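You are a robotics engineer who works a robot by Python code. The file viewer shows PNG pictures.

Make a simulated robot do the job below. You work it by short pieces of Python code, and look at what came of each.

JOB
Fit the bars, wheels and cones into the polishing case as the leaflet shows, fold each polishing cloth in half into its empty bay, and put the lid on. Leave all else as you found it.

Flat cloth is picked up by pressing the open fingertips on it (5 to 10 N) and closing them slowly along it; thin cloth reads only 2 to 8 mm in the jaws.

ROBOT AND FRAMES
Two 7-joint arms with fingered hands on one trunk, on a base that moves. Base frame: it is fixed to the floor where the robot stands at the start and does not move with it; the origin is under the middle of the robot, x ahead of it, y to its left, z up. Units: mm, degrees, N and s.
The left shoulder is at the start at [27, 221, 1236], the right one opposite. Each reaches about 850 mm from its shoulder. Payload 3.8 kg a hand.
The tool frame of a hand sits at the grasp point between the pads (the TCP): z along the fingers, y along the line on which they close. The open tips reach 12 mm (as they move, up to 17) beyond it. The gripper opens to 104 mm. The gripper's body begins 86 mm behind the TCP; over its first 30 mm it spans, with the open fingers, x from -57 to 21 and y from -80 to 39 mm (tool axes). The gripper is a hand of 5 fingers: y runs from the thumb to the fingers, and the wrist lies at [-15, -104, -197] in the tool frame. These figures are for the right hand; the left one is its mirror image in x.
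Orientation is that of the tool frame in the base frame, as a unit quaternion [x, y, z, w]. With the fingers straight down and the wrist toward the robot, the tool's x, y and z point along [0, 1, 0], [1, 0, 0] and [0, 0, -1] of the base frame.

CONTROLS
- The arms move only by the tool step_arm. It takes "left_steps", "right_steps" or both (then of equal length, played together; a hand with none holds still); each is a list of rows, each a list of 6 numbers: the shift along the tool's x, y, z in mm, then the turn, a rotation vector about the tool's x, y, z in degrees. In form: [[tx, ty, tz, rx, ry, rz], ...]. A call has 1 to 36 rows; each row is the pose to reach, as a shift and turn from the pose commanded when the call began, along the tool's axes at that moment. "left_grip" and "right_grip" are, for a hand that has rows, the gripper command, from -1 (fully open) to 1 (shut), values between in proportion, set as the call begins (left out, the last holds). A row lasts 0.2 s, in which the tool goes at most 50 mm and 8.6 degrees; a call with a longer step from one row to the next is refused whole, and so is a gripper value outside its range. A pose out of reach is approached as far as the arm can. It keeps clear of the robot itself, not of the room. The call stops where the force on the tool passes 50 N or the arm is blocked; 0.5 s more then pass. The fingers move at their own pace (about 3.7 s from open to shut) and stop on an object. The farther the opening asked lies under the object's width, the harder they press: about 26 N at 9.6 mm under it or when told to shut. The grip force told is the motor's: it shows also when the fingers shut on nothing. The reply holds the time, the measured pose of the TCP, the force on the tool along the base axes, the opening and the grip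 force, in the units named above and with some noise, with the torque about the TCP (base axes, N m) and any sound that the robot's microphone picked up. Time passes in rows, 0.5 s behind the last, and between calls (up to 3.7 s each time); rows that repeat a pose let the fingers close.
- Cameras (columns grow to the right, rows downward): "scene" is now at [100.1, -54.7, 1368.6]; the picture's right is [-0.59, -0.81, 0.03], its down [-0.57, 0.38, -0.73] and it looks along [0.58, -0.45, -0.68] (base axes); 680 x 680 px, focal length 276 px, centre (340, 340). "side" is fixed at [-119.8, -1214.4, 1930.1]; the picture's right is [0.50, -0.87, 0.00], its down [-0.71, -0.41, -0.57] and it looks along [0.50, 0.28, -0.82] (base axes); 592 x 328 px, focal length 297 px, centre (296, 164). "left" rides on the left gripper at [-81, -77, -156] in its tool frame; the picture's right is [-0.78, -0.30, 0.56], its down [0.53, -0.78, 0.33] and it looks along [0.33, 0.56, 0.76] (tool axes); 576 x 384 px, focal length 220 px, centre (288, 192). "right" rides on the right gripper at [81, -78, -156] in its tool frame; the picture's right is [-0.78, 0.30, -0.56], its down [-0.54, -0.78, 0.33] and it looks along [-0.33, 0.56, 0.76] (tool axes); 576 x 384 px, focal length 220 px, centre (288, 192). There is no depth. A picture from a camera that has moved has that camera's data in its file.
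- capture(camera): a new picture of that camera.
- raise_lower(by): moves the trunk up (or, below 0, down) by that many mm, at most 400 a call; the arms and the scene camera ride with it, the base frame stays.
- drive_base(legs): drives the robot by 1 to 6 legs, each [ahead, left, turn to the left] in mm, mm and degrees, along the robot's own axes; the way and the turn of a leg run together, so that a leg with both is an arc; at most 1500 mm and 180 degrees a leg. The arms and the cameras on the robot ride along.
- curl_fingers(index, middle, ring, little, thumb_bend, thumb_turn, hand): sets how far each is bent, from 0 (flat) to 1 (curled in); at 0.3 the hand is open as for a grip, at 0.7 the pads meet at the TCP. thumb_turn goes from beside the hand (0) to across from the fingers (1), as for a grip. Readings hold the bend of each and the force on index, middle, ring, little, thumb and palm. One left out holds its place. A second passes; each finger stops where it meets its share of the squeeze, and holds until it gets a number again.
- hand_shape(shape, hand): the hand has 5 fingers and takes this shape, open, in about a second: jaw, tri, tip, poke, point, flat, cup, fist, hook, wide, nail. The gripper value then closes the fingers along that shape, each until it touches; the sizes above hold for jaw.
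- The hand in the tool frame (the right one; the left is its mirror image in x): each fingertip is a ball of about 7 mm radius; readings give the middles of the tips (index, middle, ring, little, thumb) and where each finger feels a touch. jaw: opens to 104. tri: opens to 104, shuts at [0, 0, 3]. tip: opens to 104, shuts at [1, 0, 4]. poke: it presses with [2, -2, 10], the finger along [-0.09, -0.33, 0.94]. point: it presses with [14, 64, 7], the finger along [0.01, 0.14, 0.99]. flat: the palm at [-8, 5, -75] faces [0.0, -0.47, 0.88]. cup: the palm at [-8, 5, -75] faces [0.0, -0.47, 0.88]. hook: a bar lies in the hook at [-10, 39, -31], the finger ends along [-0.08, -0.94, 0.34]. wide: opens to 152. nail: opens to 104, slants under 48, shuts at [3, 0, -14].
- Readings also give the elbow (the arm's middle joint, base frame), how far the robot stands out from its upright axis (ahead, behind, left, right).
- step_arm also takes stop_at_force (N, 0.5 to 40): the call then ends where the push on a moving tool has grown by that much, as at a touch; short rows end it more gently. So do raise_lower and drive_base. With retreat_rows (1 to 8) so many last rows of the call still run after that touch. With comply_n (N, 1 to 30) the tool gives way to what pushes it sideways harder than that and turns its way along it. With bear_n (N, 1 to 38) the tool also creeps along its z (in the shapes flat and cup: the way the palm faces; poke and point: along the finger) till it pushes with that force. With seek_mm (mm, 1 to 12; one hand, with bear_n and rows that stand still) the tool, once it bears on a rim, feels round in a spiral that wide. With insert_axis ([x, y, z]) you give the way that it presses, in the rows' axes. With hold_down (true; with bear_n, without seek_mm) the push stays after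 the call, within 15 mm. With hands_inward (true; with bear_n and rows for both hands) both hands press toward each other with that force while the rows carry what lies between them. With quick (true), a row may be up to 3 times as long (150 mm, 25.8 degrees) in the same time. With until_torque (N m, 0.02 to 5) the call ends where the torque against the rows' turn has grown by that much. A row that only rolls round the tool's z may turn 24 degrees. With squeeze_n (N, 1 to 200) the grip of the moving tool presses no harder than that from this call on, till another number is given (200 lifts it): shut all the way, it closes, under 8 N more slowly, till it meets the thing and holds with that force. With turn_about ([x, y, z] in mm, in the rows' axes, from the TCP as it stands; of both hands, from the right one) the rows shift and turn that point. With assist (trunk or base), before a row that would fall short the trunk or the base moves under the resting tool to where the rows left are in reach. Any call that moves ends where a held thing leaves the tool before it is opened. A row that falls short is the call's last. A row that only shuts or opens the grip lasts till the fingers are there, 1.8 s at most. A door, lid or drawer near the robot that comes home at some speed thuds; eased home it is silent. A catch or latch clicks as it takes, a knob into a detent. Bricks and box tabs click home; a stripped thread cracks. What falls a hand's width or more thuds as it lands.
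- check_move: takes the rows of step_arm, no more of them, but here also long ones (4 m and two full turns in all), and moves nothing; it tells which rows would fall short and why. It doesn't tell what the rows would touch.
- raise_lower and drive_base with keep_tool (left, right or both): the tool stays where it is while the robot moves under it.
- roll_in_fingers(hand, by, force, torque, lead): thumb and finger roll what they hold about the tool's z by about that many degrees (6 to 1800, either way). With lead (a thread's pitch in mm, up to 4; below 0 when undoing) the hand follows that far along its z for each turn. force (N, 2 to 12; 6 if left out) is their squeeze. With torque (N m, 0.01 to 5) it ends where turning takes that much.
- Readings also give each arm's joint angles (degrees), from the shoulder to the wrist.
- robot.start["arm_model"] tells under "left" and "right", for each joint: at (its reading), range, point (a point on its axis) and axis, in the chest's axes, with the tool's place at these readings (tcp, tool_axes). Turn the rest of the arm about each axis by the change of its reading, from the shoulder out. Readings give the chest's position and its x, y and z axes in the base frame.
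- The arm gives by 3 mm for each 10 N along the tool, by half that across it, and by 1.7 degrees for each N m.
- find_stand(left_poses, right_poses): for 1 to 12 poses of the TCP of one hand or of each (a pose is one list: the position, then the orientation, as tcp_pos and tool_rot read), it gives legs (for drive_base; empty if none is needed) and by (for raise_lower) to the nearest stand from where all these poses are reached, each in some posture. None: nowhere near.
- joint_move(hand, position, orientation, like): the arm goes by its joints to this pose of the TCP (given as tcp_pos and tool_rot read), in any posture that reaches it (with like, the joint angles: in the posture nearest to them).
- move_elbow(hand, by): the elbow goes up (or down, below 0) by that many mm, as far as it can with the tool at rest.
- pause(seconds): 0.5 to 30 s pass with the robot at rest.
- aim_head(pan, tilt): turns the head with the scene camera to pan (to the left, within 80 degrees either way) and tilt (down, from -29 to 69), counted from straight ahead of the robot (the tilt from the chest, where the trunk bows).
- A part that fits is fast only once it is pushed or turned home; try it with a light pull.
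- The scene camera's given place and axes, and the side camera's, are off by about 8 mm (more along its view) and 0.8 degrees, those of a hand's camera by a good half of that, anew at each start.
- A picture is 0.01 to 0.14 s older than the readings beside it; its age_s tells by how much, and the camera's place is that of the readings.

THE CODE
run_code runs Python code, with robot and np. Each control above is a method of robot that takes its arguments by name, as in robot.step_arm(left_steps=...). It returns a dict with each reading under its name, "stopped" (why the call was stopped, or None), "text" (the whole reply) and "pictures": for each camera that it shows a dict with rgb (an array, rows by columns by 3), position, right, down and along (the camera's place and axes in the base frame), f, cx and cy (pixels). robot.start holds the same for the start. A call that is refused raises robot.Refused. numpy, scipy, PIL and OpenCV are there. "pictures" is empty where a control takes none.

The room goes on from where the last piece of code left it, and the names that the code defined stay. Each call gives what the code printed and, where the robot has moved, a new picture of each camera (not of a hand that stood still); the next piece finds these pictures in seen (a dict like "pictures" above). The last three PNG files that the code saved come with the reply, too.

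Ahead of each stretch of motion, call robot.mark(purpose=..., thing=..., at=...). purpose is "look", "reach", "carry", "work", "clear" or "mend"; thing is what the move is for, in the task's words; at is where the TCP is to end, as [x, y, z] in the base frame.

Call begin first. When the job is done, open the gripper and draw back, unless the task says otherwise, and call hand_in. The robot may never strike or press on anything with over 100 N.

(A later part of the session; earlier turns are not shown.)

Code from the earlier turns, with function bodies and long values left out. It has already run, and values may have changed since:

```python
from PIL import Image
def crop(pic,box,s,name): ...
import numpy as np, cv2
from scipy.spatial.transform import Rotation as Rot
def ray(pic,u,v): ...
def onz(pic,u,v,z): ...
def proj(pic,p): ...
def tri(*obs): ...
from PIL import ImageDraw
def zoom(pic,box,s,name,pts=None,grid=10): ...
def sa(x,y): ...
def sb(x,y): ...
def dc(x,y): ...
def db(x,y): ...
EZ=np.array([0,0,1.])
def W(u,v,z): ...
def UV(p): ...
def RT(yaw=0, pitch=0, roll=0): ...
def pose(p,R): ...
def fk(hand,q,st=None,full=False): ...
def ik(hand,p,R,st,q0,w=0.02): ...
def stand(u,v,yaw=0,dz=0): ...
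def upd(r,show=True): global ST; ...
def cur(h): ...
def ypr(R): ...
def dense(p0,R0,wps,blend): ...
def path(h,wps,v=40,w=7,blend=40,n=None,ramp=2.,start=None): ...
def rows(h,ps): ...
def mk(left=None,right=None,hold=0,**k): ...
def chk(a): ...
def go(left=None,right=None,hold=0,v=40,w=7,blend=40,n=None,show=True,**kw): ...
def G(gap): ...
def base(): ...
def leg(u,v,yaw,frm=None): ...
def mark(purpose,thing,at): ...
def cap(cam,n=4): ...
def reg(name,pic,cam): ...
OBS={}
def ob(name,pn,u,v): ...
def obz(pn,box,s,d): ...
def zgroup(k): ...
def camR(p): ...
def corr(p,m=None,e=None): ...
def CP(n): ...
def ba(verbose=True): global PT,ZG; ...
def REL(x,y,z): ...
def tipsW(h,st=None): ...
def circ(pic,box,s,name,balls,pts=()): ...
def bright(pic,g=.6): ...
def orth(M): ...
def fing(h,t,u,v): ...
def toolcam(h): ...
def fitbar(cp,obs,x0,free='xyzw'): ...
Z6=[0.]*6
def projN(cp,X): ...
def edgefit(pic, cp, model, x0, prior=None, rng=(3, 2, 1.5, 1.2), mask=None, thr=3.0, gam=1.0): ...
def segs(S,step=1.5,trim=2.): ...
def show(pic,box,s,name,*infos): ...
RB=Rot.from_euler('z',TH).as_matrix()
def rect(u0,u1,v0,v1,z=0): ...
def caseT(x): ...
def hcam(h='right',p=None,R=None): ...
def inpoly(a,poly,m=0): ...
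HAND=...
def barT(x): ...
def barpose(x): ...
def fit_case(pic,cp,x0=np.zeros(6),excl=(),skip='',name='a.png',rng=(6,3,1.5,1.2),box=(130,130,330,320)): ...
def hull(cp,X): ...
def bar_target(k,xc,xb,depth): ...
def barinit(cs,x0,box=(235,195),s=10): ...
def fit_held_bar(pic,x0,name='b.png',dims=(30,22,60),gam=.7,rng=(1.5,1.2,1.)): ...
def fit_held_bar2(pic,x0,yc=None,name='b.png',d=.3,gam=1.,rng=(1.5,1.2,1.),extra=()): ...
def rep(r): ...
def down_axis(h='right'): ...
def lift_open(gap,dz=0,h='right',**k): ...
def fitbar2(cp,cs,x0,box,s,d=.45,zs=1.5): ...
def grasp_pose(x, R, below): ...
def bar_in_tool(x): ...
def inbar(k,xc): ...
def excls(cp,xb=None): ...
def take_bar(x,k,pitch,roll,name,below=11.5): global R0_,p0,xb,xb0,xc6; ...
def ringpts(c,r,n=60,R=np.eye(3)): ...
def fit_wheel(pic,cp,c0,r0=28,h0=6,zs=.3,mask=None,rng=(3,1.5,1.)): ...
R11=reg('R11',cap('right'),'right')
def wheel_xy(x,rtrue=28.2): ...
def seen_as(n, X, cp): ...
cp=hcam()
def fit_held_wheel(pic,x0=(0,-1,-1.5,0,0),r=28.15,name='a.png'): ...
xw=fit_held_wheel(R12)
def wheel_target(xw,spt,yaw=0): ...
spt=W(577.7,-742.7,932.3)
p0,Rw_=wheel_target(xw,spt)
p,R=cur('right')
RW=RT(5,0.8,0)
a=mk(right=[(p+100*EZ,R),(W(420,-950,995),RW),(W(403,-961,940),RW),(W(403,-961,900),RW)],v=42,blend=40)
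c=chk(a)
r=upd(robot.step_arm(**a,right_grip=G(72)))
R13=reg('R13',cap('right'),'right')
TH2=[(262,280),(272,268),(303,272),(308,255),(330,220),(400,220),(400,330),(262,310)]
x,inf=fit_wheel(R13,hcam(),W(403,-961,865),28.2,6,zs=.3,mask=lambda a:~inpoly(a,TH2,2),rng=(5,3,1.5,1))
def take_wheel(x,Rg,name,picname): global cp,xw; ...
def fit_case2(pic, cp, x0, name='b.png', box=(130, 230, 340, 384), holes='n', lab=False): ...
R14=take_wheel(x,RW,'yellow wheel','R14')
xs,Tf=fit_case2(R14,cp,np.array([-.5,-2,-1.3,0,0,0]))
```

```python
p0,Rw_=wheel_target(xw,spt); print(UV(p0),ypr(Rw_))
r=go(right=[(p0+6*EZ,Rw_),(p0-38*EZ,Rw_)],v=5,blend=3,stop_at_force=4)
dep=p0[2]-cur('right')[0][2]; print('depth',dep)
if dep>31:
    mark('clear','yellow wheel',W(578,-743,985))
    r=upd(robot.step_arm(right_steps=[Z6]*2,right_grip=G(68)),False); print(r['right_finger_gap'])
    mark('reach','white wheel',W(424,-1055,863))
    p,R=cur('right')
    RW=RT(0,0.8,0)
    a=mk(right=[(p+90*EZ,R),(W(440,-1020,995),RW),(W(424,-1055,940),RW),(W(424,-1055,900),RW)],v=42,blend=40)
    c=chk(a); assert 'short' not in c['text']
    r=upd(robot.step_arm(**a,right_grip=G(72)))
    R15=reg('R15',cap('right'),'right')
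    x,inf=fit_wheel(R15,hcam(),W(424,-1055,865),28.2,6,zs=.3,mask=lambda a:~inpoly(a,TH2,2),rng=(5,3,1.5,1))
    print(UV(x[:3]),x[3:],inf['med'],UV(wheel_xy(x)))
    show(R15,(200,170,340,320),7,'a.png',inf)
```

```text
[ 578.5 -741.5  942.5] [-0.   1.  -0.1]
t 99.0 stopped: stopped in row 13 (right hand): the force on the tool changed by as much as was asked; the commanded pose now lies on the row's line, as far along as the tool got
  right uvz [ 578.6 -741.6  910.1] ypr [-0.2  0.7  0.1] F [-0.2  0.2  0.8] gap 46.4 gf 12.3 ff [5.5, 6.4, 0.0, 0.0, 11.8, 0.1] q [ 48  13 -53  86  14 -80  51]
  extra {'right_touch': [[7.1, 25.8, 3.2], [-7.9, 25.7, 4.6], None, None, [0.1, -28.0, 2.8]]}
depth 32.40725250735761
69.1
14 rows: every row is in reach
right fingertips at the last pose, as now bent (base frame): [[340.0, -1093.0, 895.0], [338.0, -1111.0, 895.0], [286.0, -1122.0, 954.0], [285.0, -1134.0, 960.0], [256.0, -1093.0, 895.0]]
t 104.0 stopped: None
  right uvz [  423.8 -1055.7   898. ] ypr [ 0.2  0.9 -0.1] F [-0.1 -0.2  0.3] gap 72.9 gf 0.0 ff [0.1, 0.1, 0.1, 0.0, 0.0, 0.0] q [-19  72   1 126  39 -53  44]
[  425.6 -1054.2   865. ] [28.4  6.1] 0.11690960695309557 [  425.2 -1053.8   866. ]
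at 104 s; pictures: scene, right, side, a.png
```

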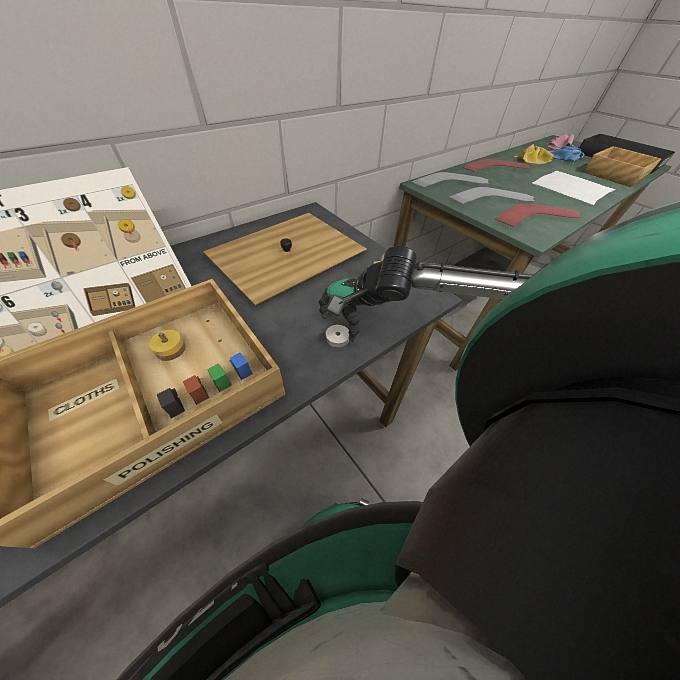

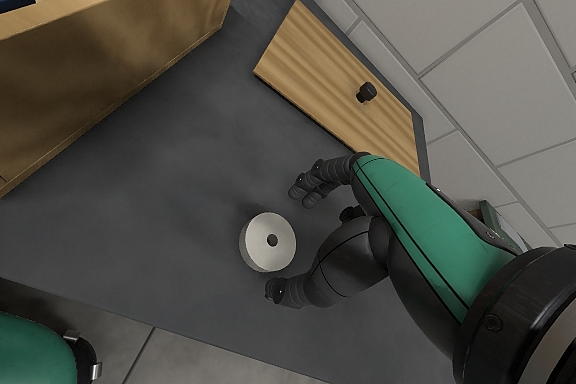

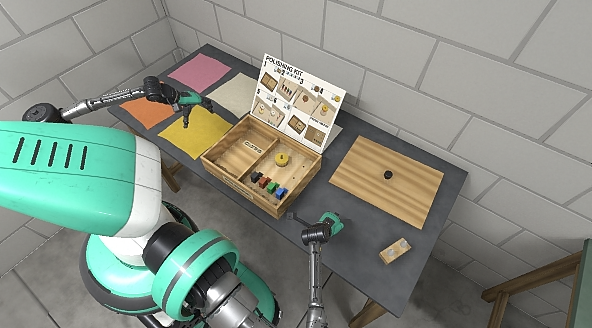

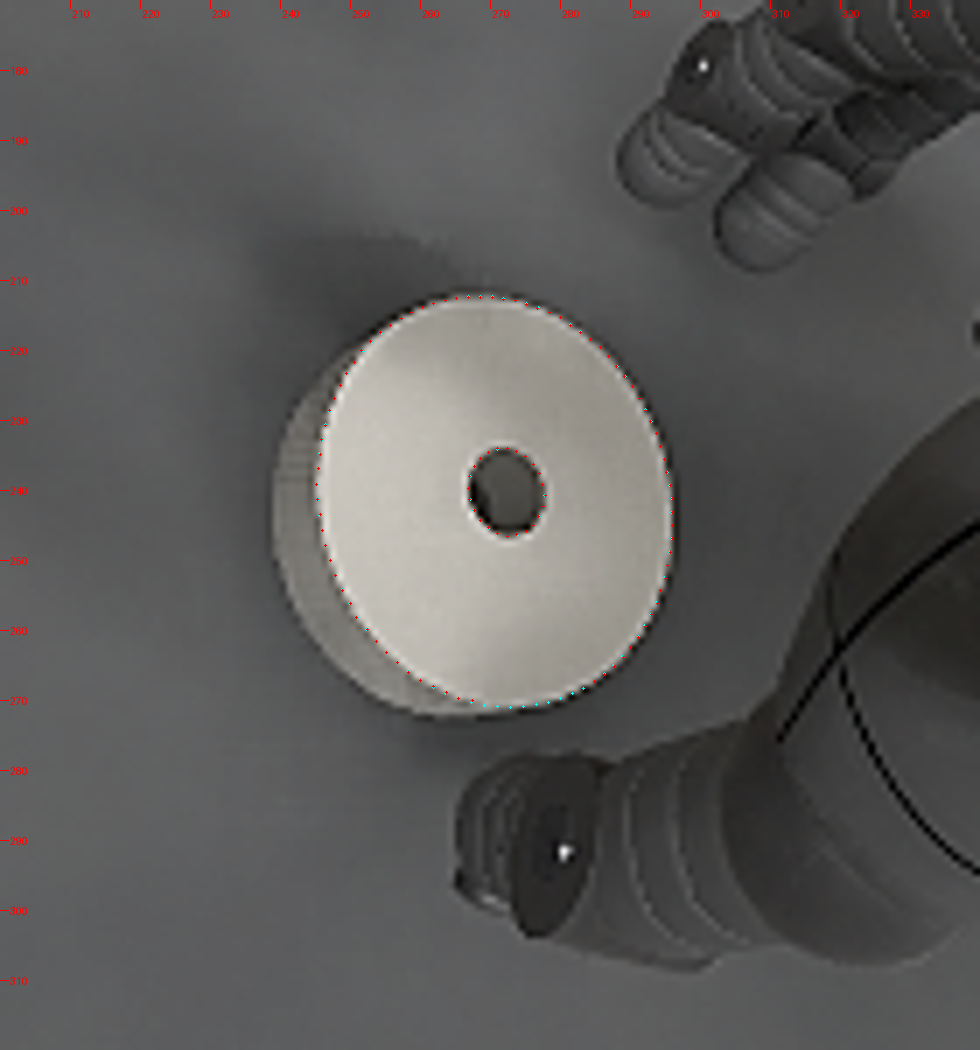

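```python
R16=take_wheel(x,RW,'white wheel','R16')
xs,Tf=fit_case2(R16,cp,xs)
print(UV(Tf(PT['spindle bot'])),UV(Tf(PT['spindle top'])))
```

```text
t 106.1 stopped: None
  right uvz [  425.6 -1053.1   864. ] ypr [ 0.1  0.9 -0.1] F [-0.2  0.1  0.5] gap 67.8 gf 0.1 ff [0.1, 0.0, 0.0, 0.0, 0.0, 0.0] q [-14  68  -7 122  34 -51  43]
t 107.8 stopped: None
  right uvz [  425.6 -1053.3   864.2] ypr [ 0.1  0.9 -0.1] F [-0.2 -0.1  0.3] gap 46.7 gf 11.6 ff [5.5, 5.9, 0.1, 0.0, 11.5, 0.0] q [-14  68  -7 122  34 -51  43]
  extra {'right_touch': [[6.0, 25.0, 4.2], [-9.6, 25.1, 3.6], None, None, [-0.4, -28.9, 3.1]]}
14 rows: every row is in reach
right fingertips at the last pose, as now bent (base frame): [[518.0, -800.0, 957.0], [516.0, -818.0, 957.0], [476.0, -829.0, 1021.0], [475.0, -840.0, 1027.0], [454.0, -802.0, 957.0]]
t 111.6 stopped: None
  right uvz [ 578.8 -742.6  960.2] ypr [-0.2  0.8  0.3] F [-0.4 -0.1  0.3] gap 46.4 gf 12.0 ff [5.3, 6.0, 0.0, 0.0, 11.6, 0.0] q [ 51  12 -49  89  15 -87  48]
  extra {'right_touch': [[6.1, 23.3, 4.0], [-9.3, 24.9, 3.6], None, None, [-0.2, -29.0, 2.8]]}
wheel [-1.4 -2.2 -2.5  1.6 -0.3] 0.11 [0.27, 0.29, 0.55, 0.35, 0.35]
case [-0.6 -1.7 -1.8 -0.   0.4 -0.2] 360 0.07 [0.03, 0.06, 0.13, 0.05, 0.14, 0.02]
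[ 577.3 -742.9  883.8] [ 578. -742.  932.]
at 112 s; pictures: scene, right, side, a.png, b.png
```

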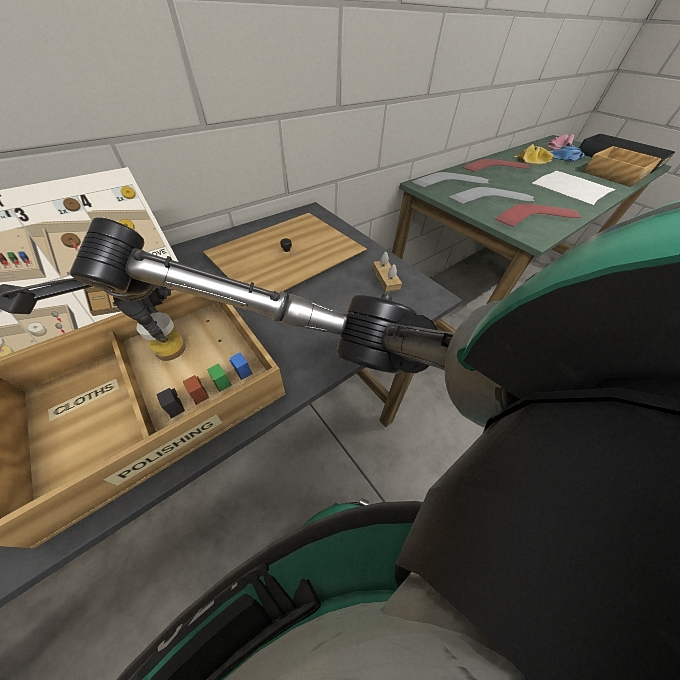

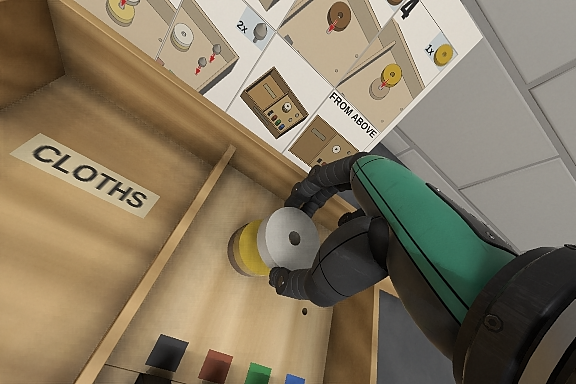

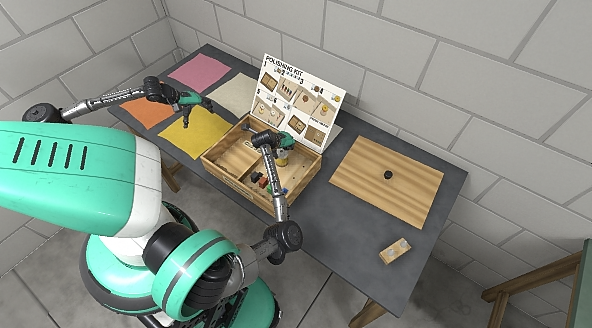

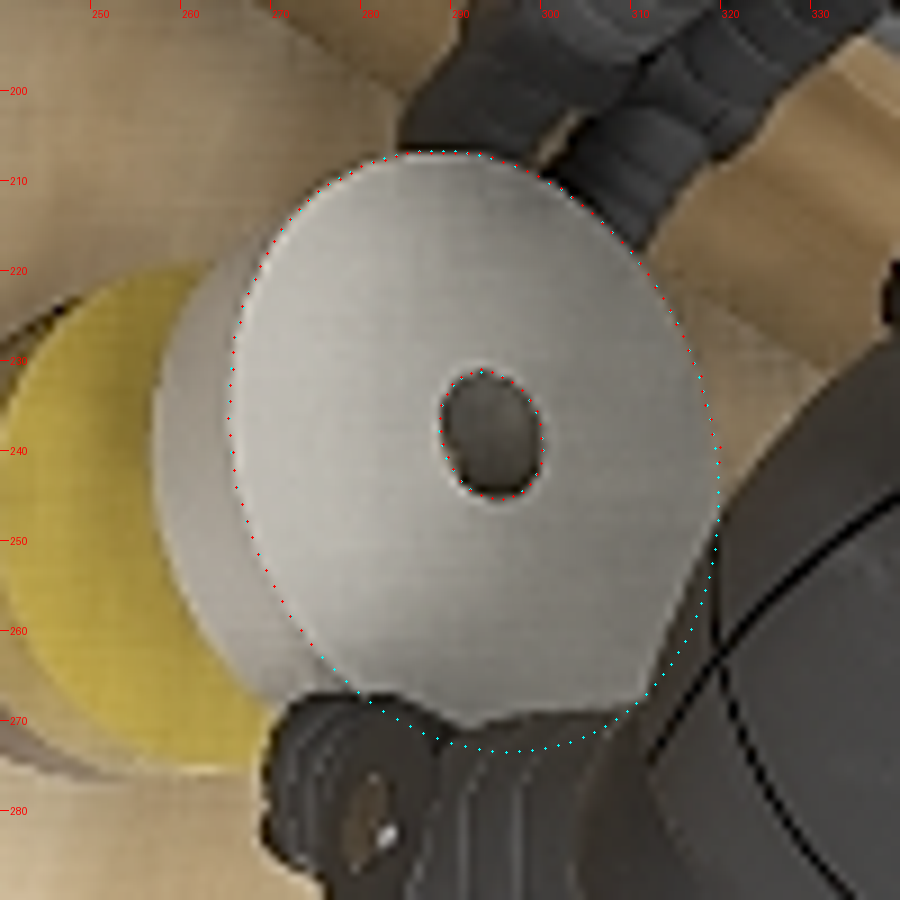

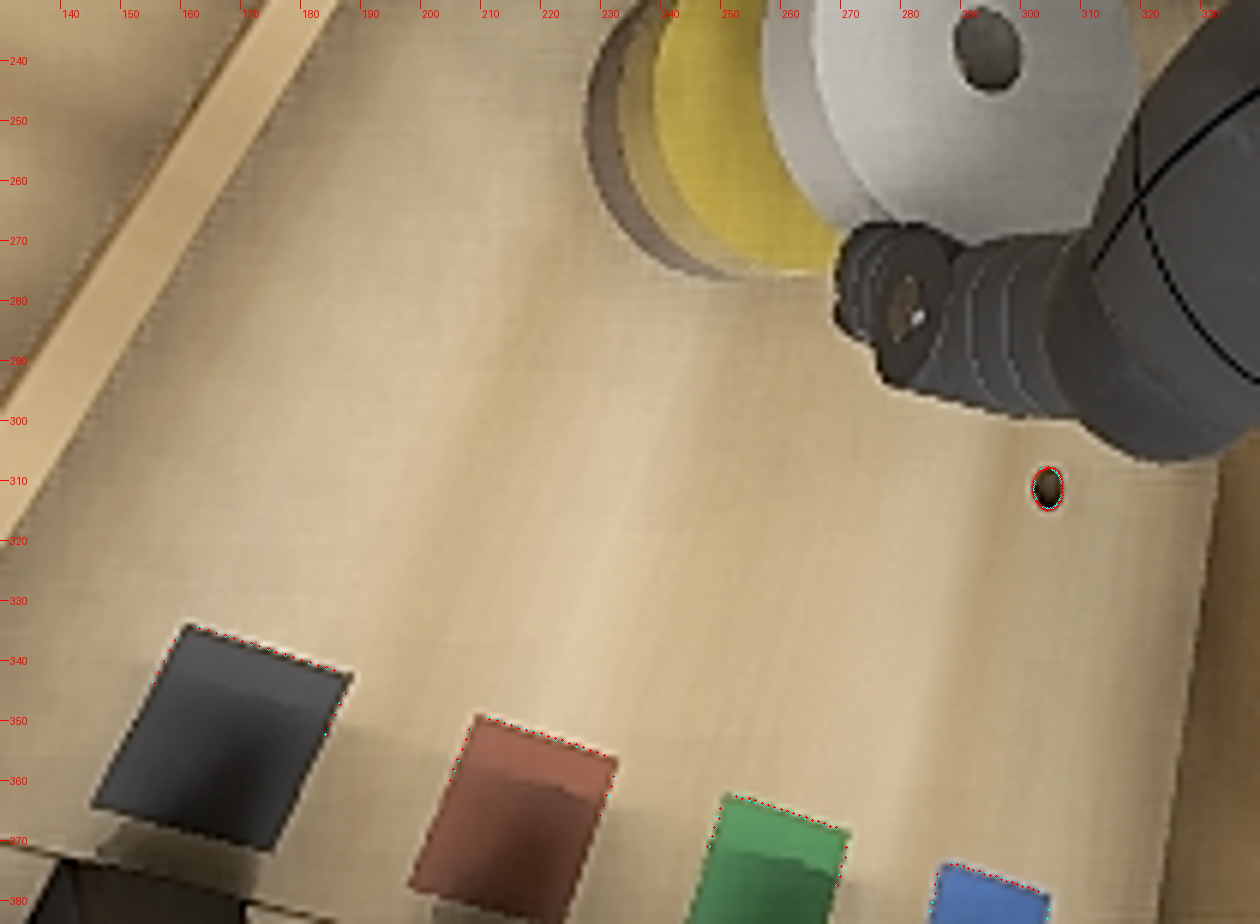

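```python
p0,Rw_=wheel_target(xw,spt); print(UV(p0),ypr(Rw_))
r=go(right=[(p0+6*EZ,Rw_),(p0-24*EZ,Rw_)],v=5,blend=3,stop_at_force=4)
dep=p0[2]-cur('right')[0][2]; print('depth',dep)
zoom(bright(R11,.8),(300,285,400,365),11,'a.png')
S2=reg('S2',cap('scene',6),'scene')
zoom(S2,(365,240,415,300),16,'b.png',grid=5)
zoom(R16,(170,0,290,90),9,'c.png')
```

```text
[ 580.1 -741.2  942.8] [-0.   1.  -0.2]
t 114.3 stopped: stopped in row 11 (right hand): the force on the tool changed by as much as was asked; the commanded pose now lies on the row's line, as far along as the tool got
  right uvz [ 580.1 -741.8  925.2] ypr [-0.2  1.  -0.2] F [-0.3  0.1  1.5] gap 46.7 gf 12.0 ff [5.6, 6.0, 0.0, 0.1, 12.0, 0.1] q [ 49  13 -51  87  14 -82  49]
  extra {'right_touch': [[5.6, 23.8, 3.9], [-8.9, 24.5, 2.4], None, None, [0.1, -30.5, 3.5]]}
depth 17.599558569265696
at 114 s; pictures: scene, right, side, a.png, b.png, c.png
```

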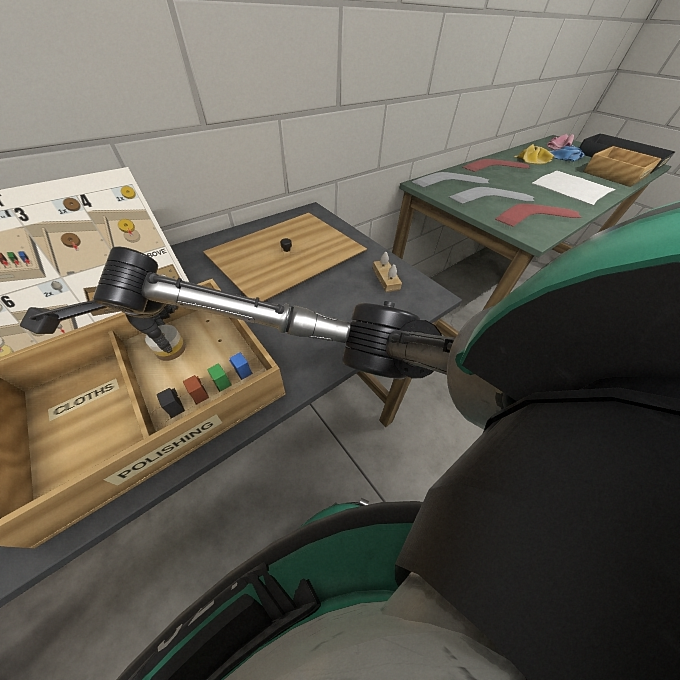

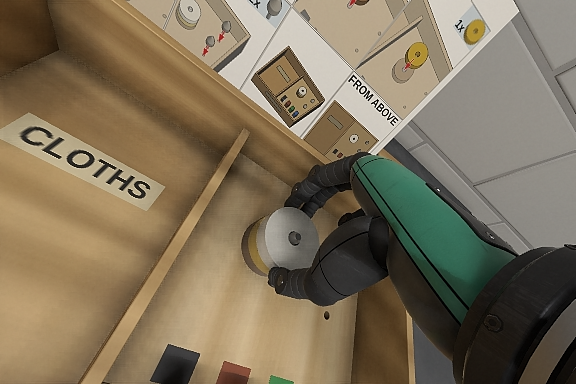

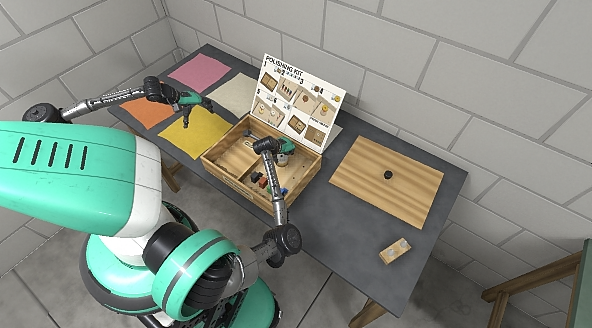

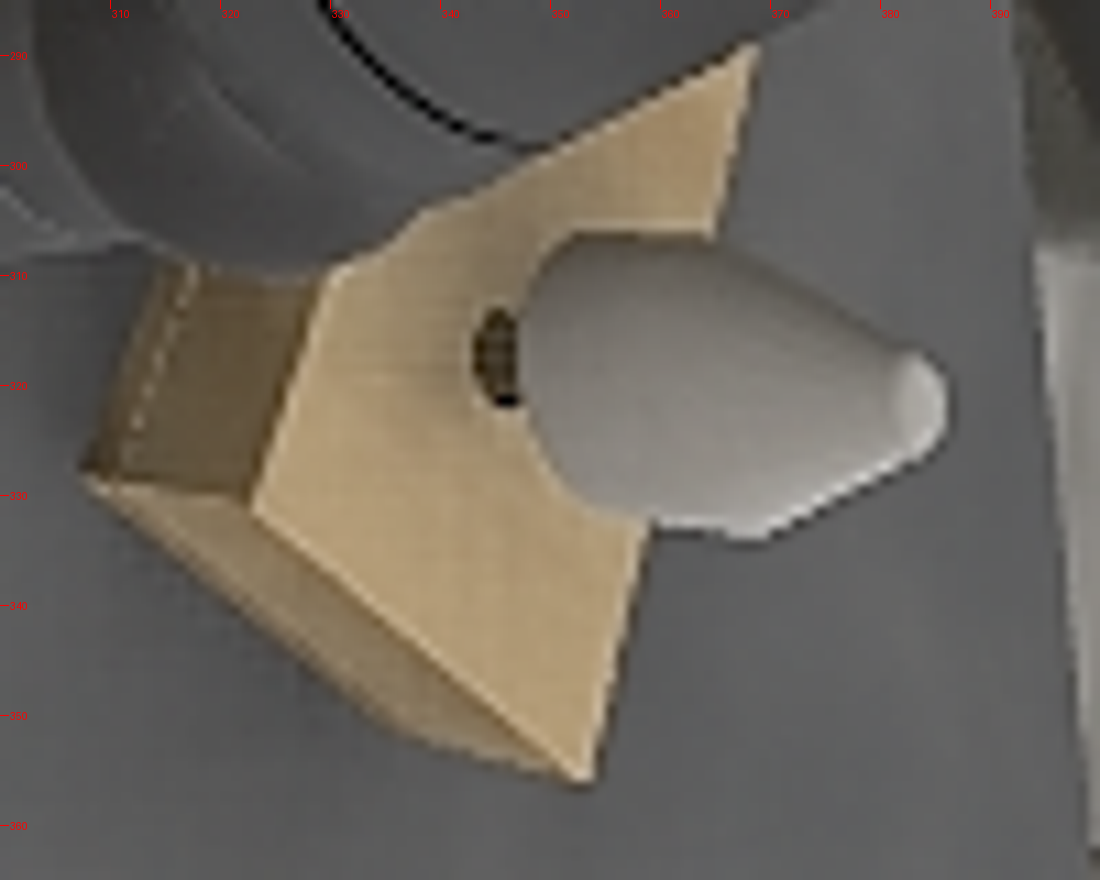

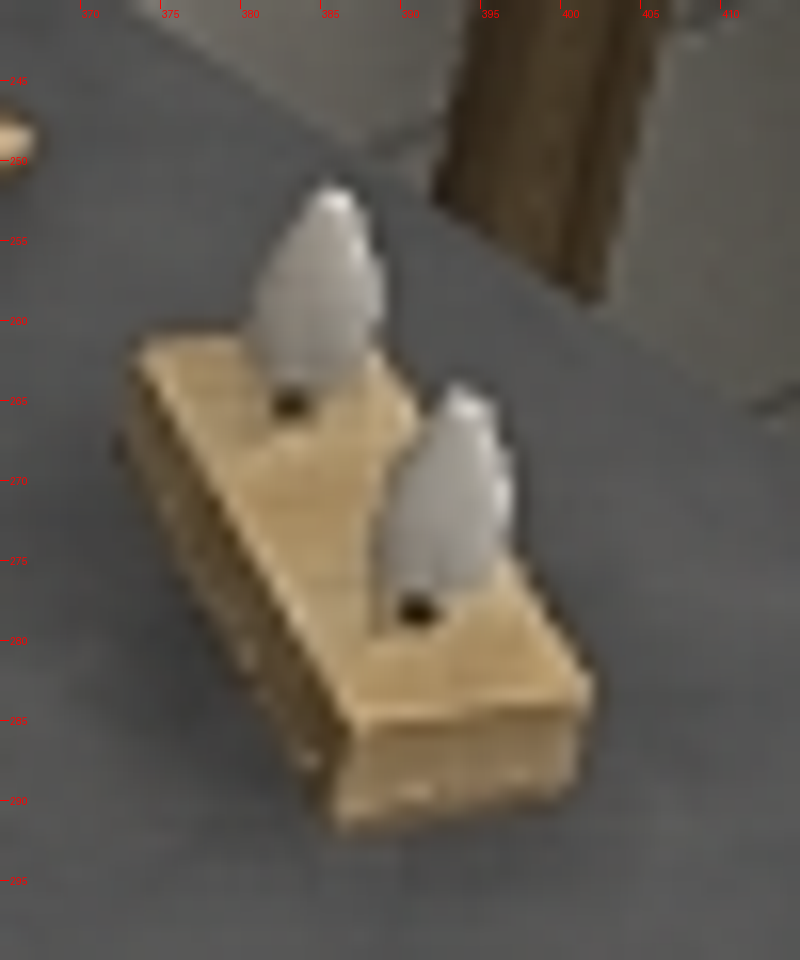

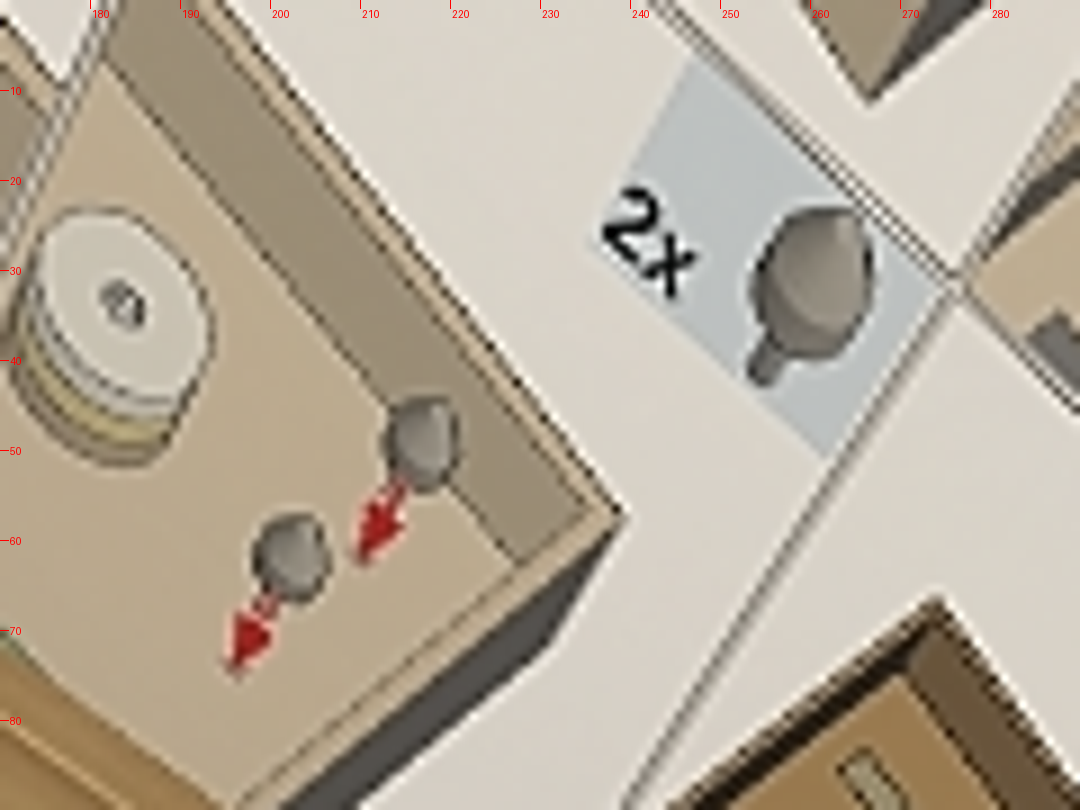

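```python
obz('R11',(300,285),11,{'stand a':(252,511),'stand d':(590,783),'cone near tip':(920,404)})
ob('brown','R11',200+499/7,170+515/7)
obz('S2',(365,240),16,{'stand a':(355,727),'stand d':(595,700),'stand b':(135,350),'cone near tip':(468,398),'cone far tip':(335,197)})
ob('knob','S2',286.3,241.8); del OBS['knob']['S2']
ba(False)
for k in('cone near tip','cone far tip','stand a','stand b','stand c','stand d','hole near','hole far'): print(k,UV(PT[k]))
c11=CP('R11'); tip=PT['cone near tip']; zs=ZG['stand']
def cone_sil(cp,top,ax,prof,n=8):
    # silhouette points of a body of revolution; prof: list of (depth under top, radius)
    e=np.cross(ax,cp['position']-top); e/=np.linalg.norm(e); f=np.cross(e,ax); out=[]
    for d,r in prof:
        t=np.linspace(0,2*np.pi,40); out+=list(top-ax*d+r*(np.outer(np.cos(t),e)+np.outer(np.sin(t),f)))
    return np.array(out)
im='a.png'; box=(300,285,400,365); s=11
zoom(bright(R11,.8),box,s,im); I=Image.open(im); d=ImageDraw.Draw(I)
for u,v in projN(c11,cone_sil(c11,tip,EZ,[(0,3.5),(16,10),(32,10),(tip[2]-zs,3.5)])):
    x_,y_=(u-box[0])*s,(v-box[1])*s; d.ellipse([x_-1.5,y_-1.5,x_+1.5,y_+1.5],fill=(255,0,0))
I.save(im)
tc=toolcam('right')
for nm,uv,xs_ in (('index PIP',(311.5,177.5),(15,18)),('index DIP',(293.3,197.7),(14,17)),('index PIP top',(313,170.5),(9,12)),('ring',(345,217),(-18,-22))):
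    o,dd=ray(tc,*uv); print(nm,[o+dd*(x_-o[0])/dd[0] for x_ in xs_])
```

```text
cone near tip [  491.6 -1290.2   918.8]
cone far tip [  547.8 -1313.2   919. ]
stand a [  476.8 -1260.5   874.4]
stand b [  579.  -1302.7   874.6]
stand c [  564.  -1342.1   874.6]
stand d [  460.  -1300.7   874.7]
hole near [ 542.7 -829.1  886. ]
hole far [ 612.3 -829.   886.1]
index PIP [array([ 15. ,  41.4, -28.9]), array([ 18. ,  36.4, -34.1])]
index DIP [array([14. , 29.7, -6.2]), array([ 17. ,  25.3, -12.4])]
index PIP top [array([  9. ,  60.7, -17.2]), array([ 12. ,  55.4, -22.5])]
ring [array([-18. ,  17.5, -40.4]), array([-22. ,  21.1, -36. ])]
at 114 s; pictures: a.png
```

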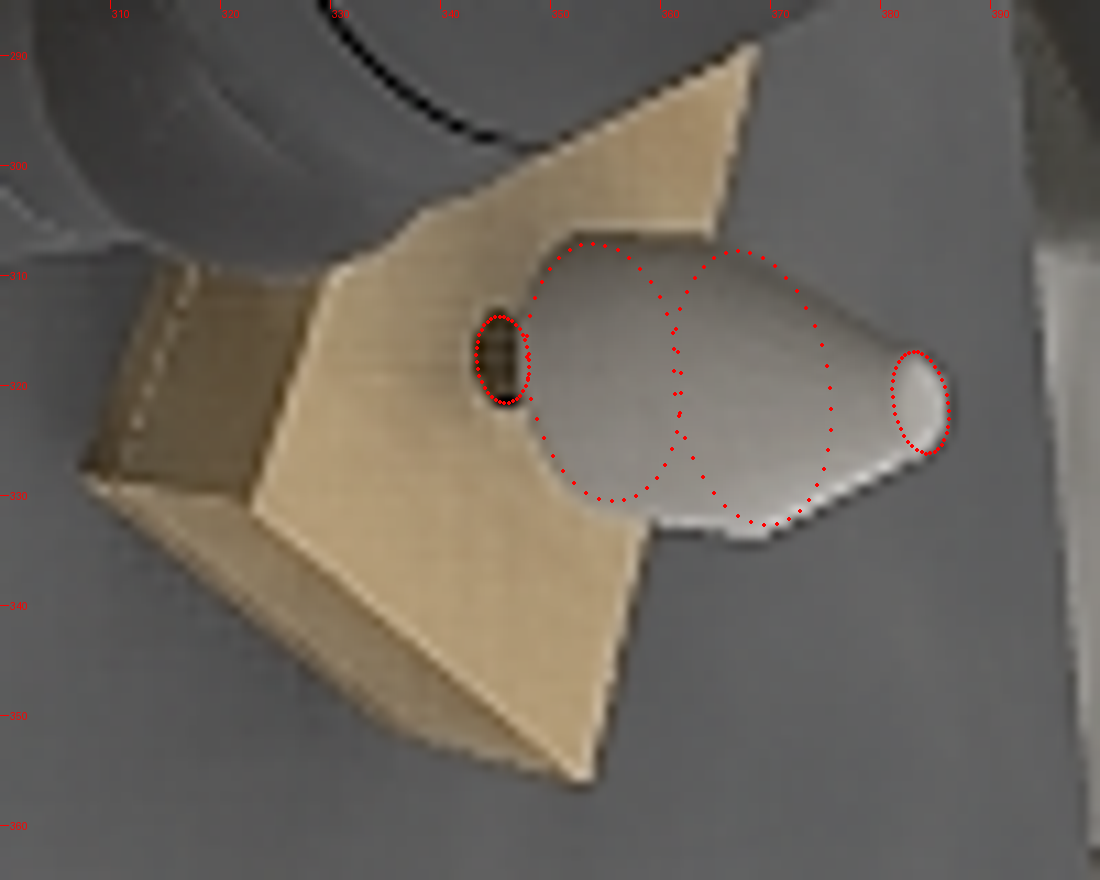

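```python
KN={'iPIP':([10,36,-32],8.5),'mPIP':([-9,37,-33],8.5),'iDIP':([9,26,-9],7.5),'mDIP':([-9,26,-9],7.5),'ring':([-26,22,-33],8.5),'little':([-42,16,-38],8.5),'thumb':([0,-35,-30],12)}
for y_,p_,r_ in ((20,10,-10),(15,10,-12),(25,8,-8)):
    R=RT(y_,p_,r_); print((y_,p_,r_),{k:(np.round(UV(R@np.array(c,float))).astype(int).tolist(),rr) for k,(c,rr) in KN.items()})
mark('clear','white wheel',W(580,-742,995))
r=upd(robot.step_arm(right_steps=[Z6]*2,right_grip=G(66)),False); print(r['right_finger_gap'])
mark('reach','cone',W(547,-1314,898))
p,R=cur('right')
RC=RT(-5,10,-10)
a=mk(right=[(p+75*EZ,R),(W(548,-1270,1000),RC),(W(547,-1314,965),RC),(W(547,-1314,942),RC)],v=42,blend=40)
c=chk(a); assert 'short' not in c['text']
r=upd(robot.step_arm(**a,right_grip=G(40)))
R17=reg('R17',cap('right'),'right')
zoom(bright(R17,.8),(200,190,320,330),8,'a.png',pts=[proj(hcam(),PT[k]) for k in('cone far tip','cone near tip','stand a','stand b','stand c','stand d')])
```

```text
(20, 10, -10) {'iPIP': ([23, 25, 36], 8.5), 'mPIP': ([30, 7, 40], 8.5), 'iDIP': ([19, 18, 12], 7.5), 'mDIP': ([25, 1, 15], 7.5), 'ring': ([21, -13, 40], 8.5), 'little': ([19, -30, 47], 8.5), 'thumb': ([-39, -9, 23], 12)}
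(15, 10, -12) {'iPIP': ([25, 24, 35], 8.5), 'mPIP': ([30, 6, 40], 8.5), 'iDIP': ([21, 17, 11], 7.5), 'mDIP': ([25, -1, 15], 7.5), 'ring': ([19, -14, 41], 8.5), 'little': ([16, -30, 48], 8.5), 'thumb': ([-40, -4, 23], 12)}
(25, 8, -8) {'iPIP': ([22, 26, 35], 8.5), 'mPIP': ([31, 10, 39], 8.5), 'iDIP': ([18, 20, 11], 7.5), 'mDIP': ([25, 3, 14], 7.5), 'ring': ([24, -12, 39], 8.5), 'little': ([24, -29, 45], 8.5), 'thumb': ([-37, -13, 25], 12)}
67.2
18 rows: every row is in reach
right fingertips at the last pose, as now bent (base frame): [[434.0, -1369.0, 942.0], [430.0, -1386.0, 945.0], [373.0, -1380.0, 999.0], [368.0, -1390.0, 1006.0], [352.0, -1362.0, 930.0]]
t 120.1 stopped: None
  right uvz [  549.1 -1314.5   939.9] ypr [-4.8  9.8  9.8] F [-0.3 -0.   0.2] gap 40.0 gf 0.0 ff [0.0, 0.0, 0.0, 0.1, 0.0, 0.0] q [ 16  69 -11  79  59 -42   1]
at 120 s; pictures: scene, right, side, a.png
```

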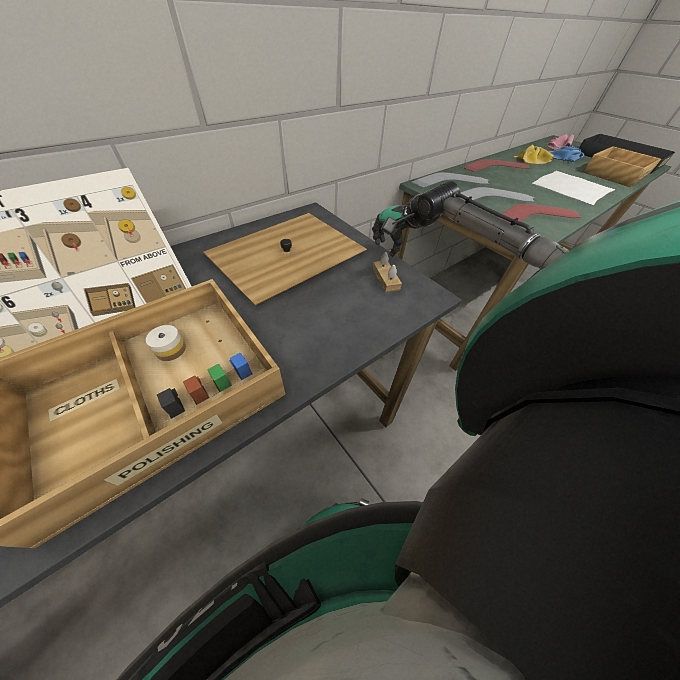

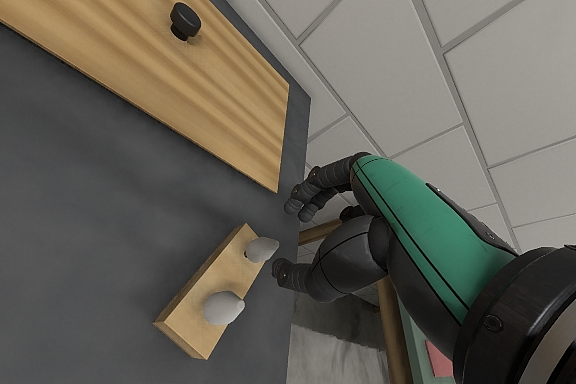

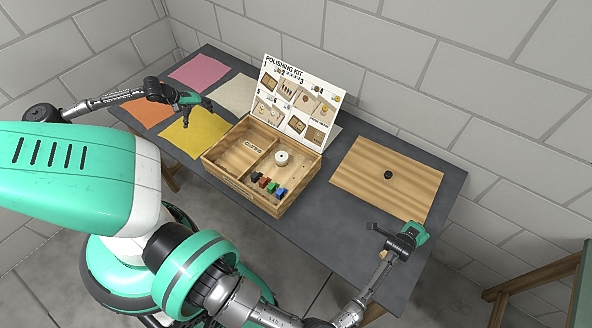

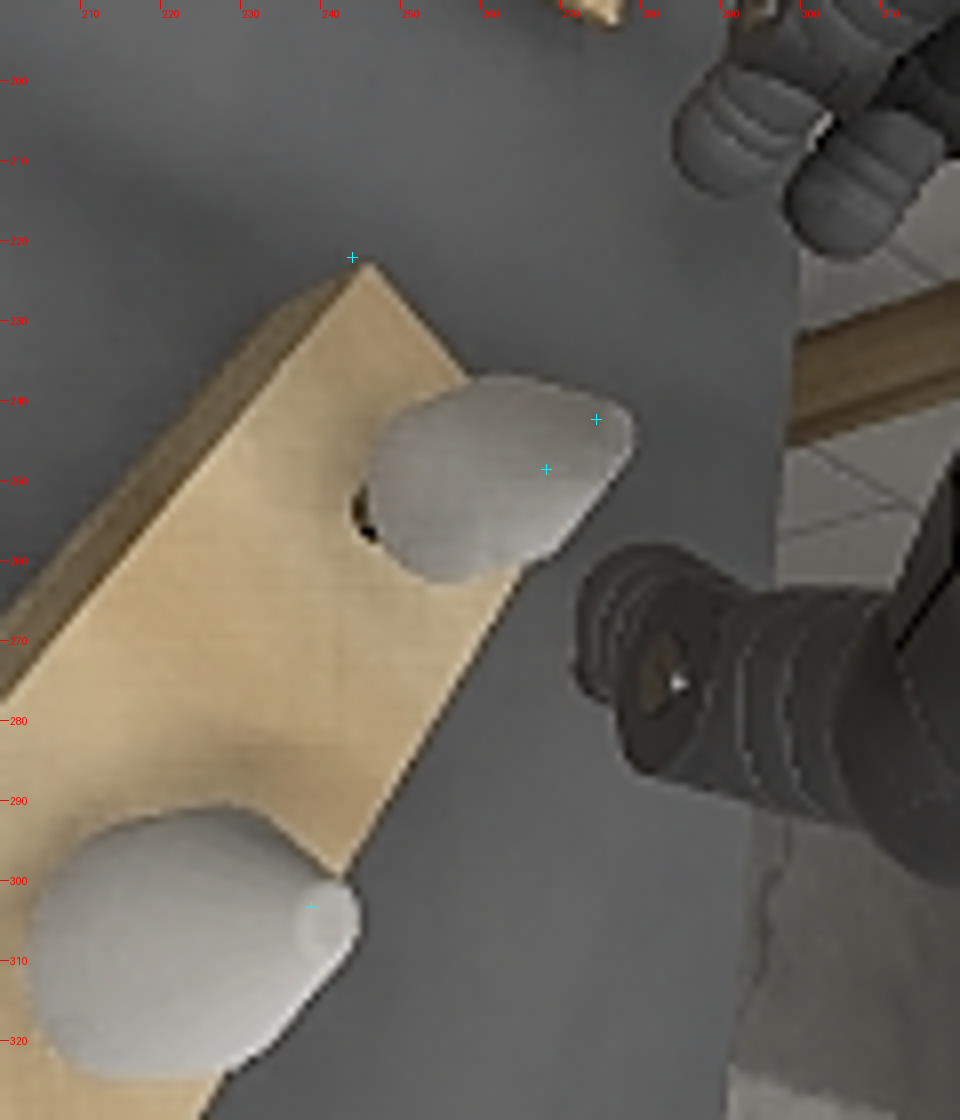

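```python
def frame_ax(ax):
    e=np.cross(ax,[0.3,1,0.]);e/=np.linalg.norm(e); return e,np.cross(ax,e)
NT=72; TT=np.linspace(0,2*np.pi,NT,endpoint=False)
def circles(top,ax,prof):
    e,f=frame_ax(ax); return np.concatenate([top-ax*d+r*(np.outer(np.cos(TT),e)+np.outer(np.sin(TT),f)) for d,r in prof])
def sil_idx(cp,X,step=1.):
    a=projN(cp,X); h=cv2.convexHull(a.astype(np.float32),returnPoints=False).ravel(); out=[]; acc=0
    for i,j in zip(h,np.roll(h,-1)):
        L=np.linalg.norm(a[i]-a[j])
        while acc<L: out.append((i,j,acc/L)); acc+=step
        acc-=L
    o=np.array(out); return o[:,0].astype(int),o[:,1].astype(int),o[:,2:]
def silfit(pic,cp,bodies,x0,prior,mask,rngs=(3,2,1.2),gam=.8,thr=4):
    x=np.array(x0,float)
    for rg in rngs:
        I=[sil_idx(cp,X) for X in bodies(x)]
        def model(x):
            A=[];B=[]
            for X,(i,j,l) in zip(bodies(x),I): a=X[i]*(1-l)+X[j]*l; A.append(a); B.append(a+(X[j]-X[i])*.1)
            return np.concatenate(A),np.concatenate(B)
        x,inf=edgefit(pic,cp,model,x,prior=prior,rng=(rg,),mask=mask,gam=gam,thr=thr)
    return x,inf
cp=hcam()
obz('R17',(200,190),8,{'stand b':(370,261),'cone near tip':(328,920)})
def bodies(x):
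    prof=[(0,x[5]),(x[6],x[7]),(x[8],x[7])]
    return [circles(W(x[0],x[1],x[2]),EZ,prof),circles(W(x[3],x[4],x[2]),EZ,prof)]
x0=np.array([546.5,-1315.5,919,490.5,-1292,3.7,17,11,32])
xx,inf=silfit(R17,cp,bodies,x0,lambda x:np.array([(x[2]-919)/1.5]),lambda a:a[:,0]>0)
print(xx,inf['med'],np.round(inf['sd'],2).tolist())
show(R17,(195,220,295,335),9,'a.png',inf)
print(UV(onz(cp,200+370/8,190+261/8,875.5)),UV(PT['stand b']))
```

```text
[  547.3 -1315.7   919.    490.8 -1291.6     3.7    17.2    11.2    31.2] 0.07992559712620335 [0.94, 1.29, 1.5, 0.34, 1.04, 0.19, 0.42, 0.13, 0.53]
[  579.4 -1305.    875.5] [  579.  -1302.7   874.6]
at 120 s; pictures: a.png
```

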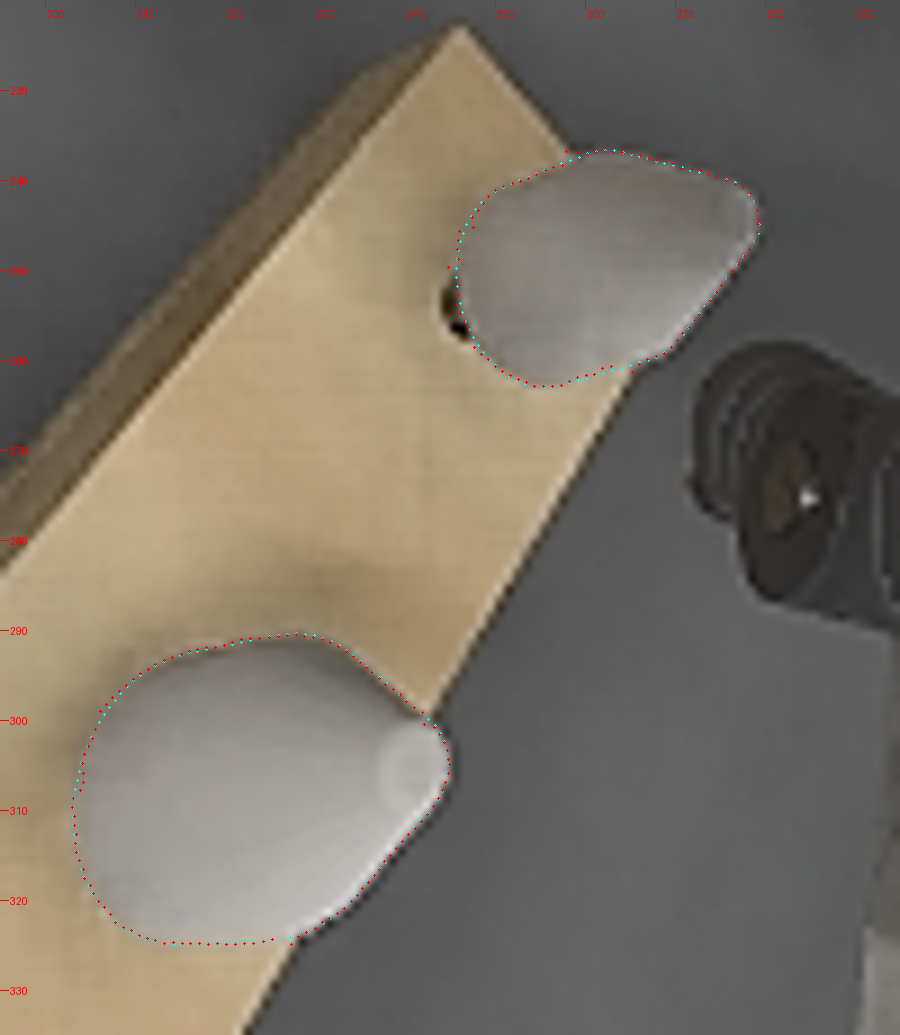

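```python
CZ=920.5
def at_z(cp,X,z): c=cp['position']; return c+(X-c)*(z-c[2])/(X[2]-c[2])
cfar=at_z(cp,W(xx[0],xx[1],xx[2]),CZ); cnear=at_z(cp,W(xx[3],xx[4],xx[2]),CZ); print(UV(cfar),UV(cnear))
pg=cfar-24.5*EZ-RC@np.array([0,0,3.5]); print(UV(pg))
r=go(right=[(pg+28*EZ,RC),(pg,RC)],v=15,blend=8,right_grip=G(34))
r=upd(robot.step_arm(right_steps=[Z6],right_grip=1,squeeze_n=10))
print(r['right_fingertips'])
R18=cap('right'); zoom(bright(R18,.8),(240,190,330,290),10,'a.png')
```

```text
[  546.4 -1314.5   920.5] [  490.5 -1290.6   920.5]
[  545.9 -1313.8   899.4]
t 121.5 stopped: None
  right uvz [  546.  -1313.6   899.7] ypr [-4.8 10.2 10.1] F [-0.3 -0.3  0.1] gap 34.0 gf 0.1 ff [0.0, 0.1, 0.0, 0.1, 0.0, 0.1] q [ 14  66 -12  76  56 -37   1]
t 123.2 stopped: None
  right uvz [  546.  -1313.6   899.8] ypr [-4.8 10.1 10. ] F [-0.3 -0.4  0.3] gap 17.0 gf 9.6 ff [4.2, 3.8, 0.1, 0.1, 8.4, 0.0] q [ 14  66 -12  76  56 -37   1]
  extra {'right_touch': [[7.1, 11.3, 2.9], [-6.3, 11.0, 1.9], None, None, [1.4, -8.6, 3.9]]}
[[9.0, 14.4, 3.4], [-8.1, 16.8, 3.8], [-24.7, -8.0, -60.9], [-36.1, -7.8, -67.3], [-0.3, -15.3, 3.5]]
at 123 s; pictures: scene, right, side, a.png
```

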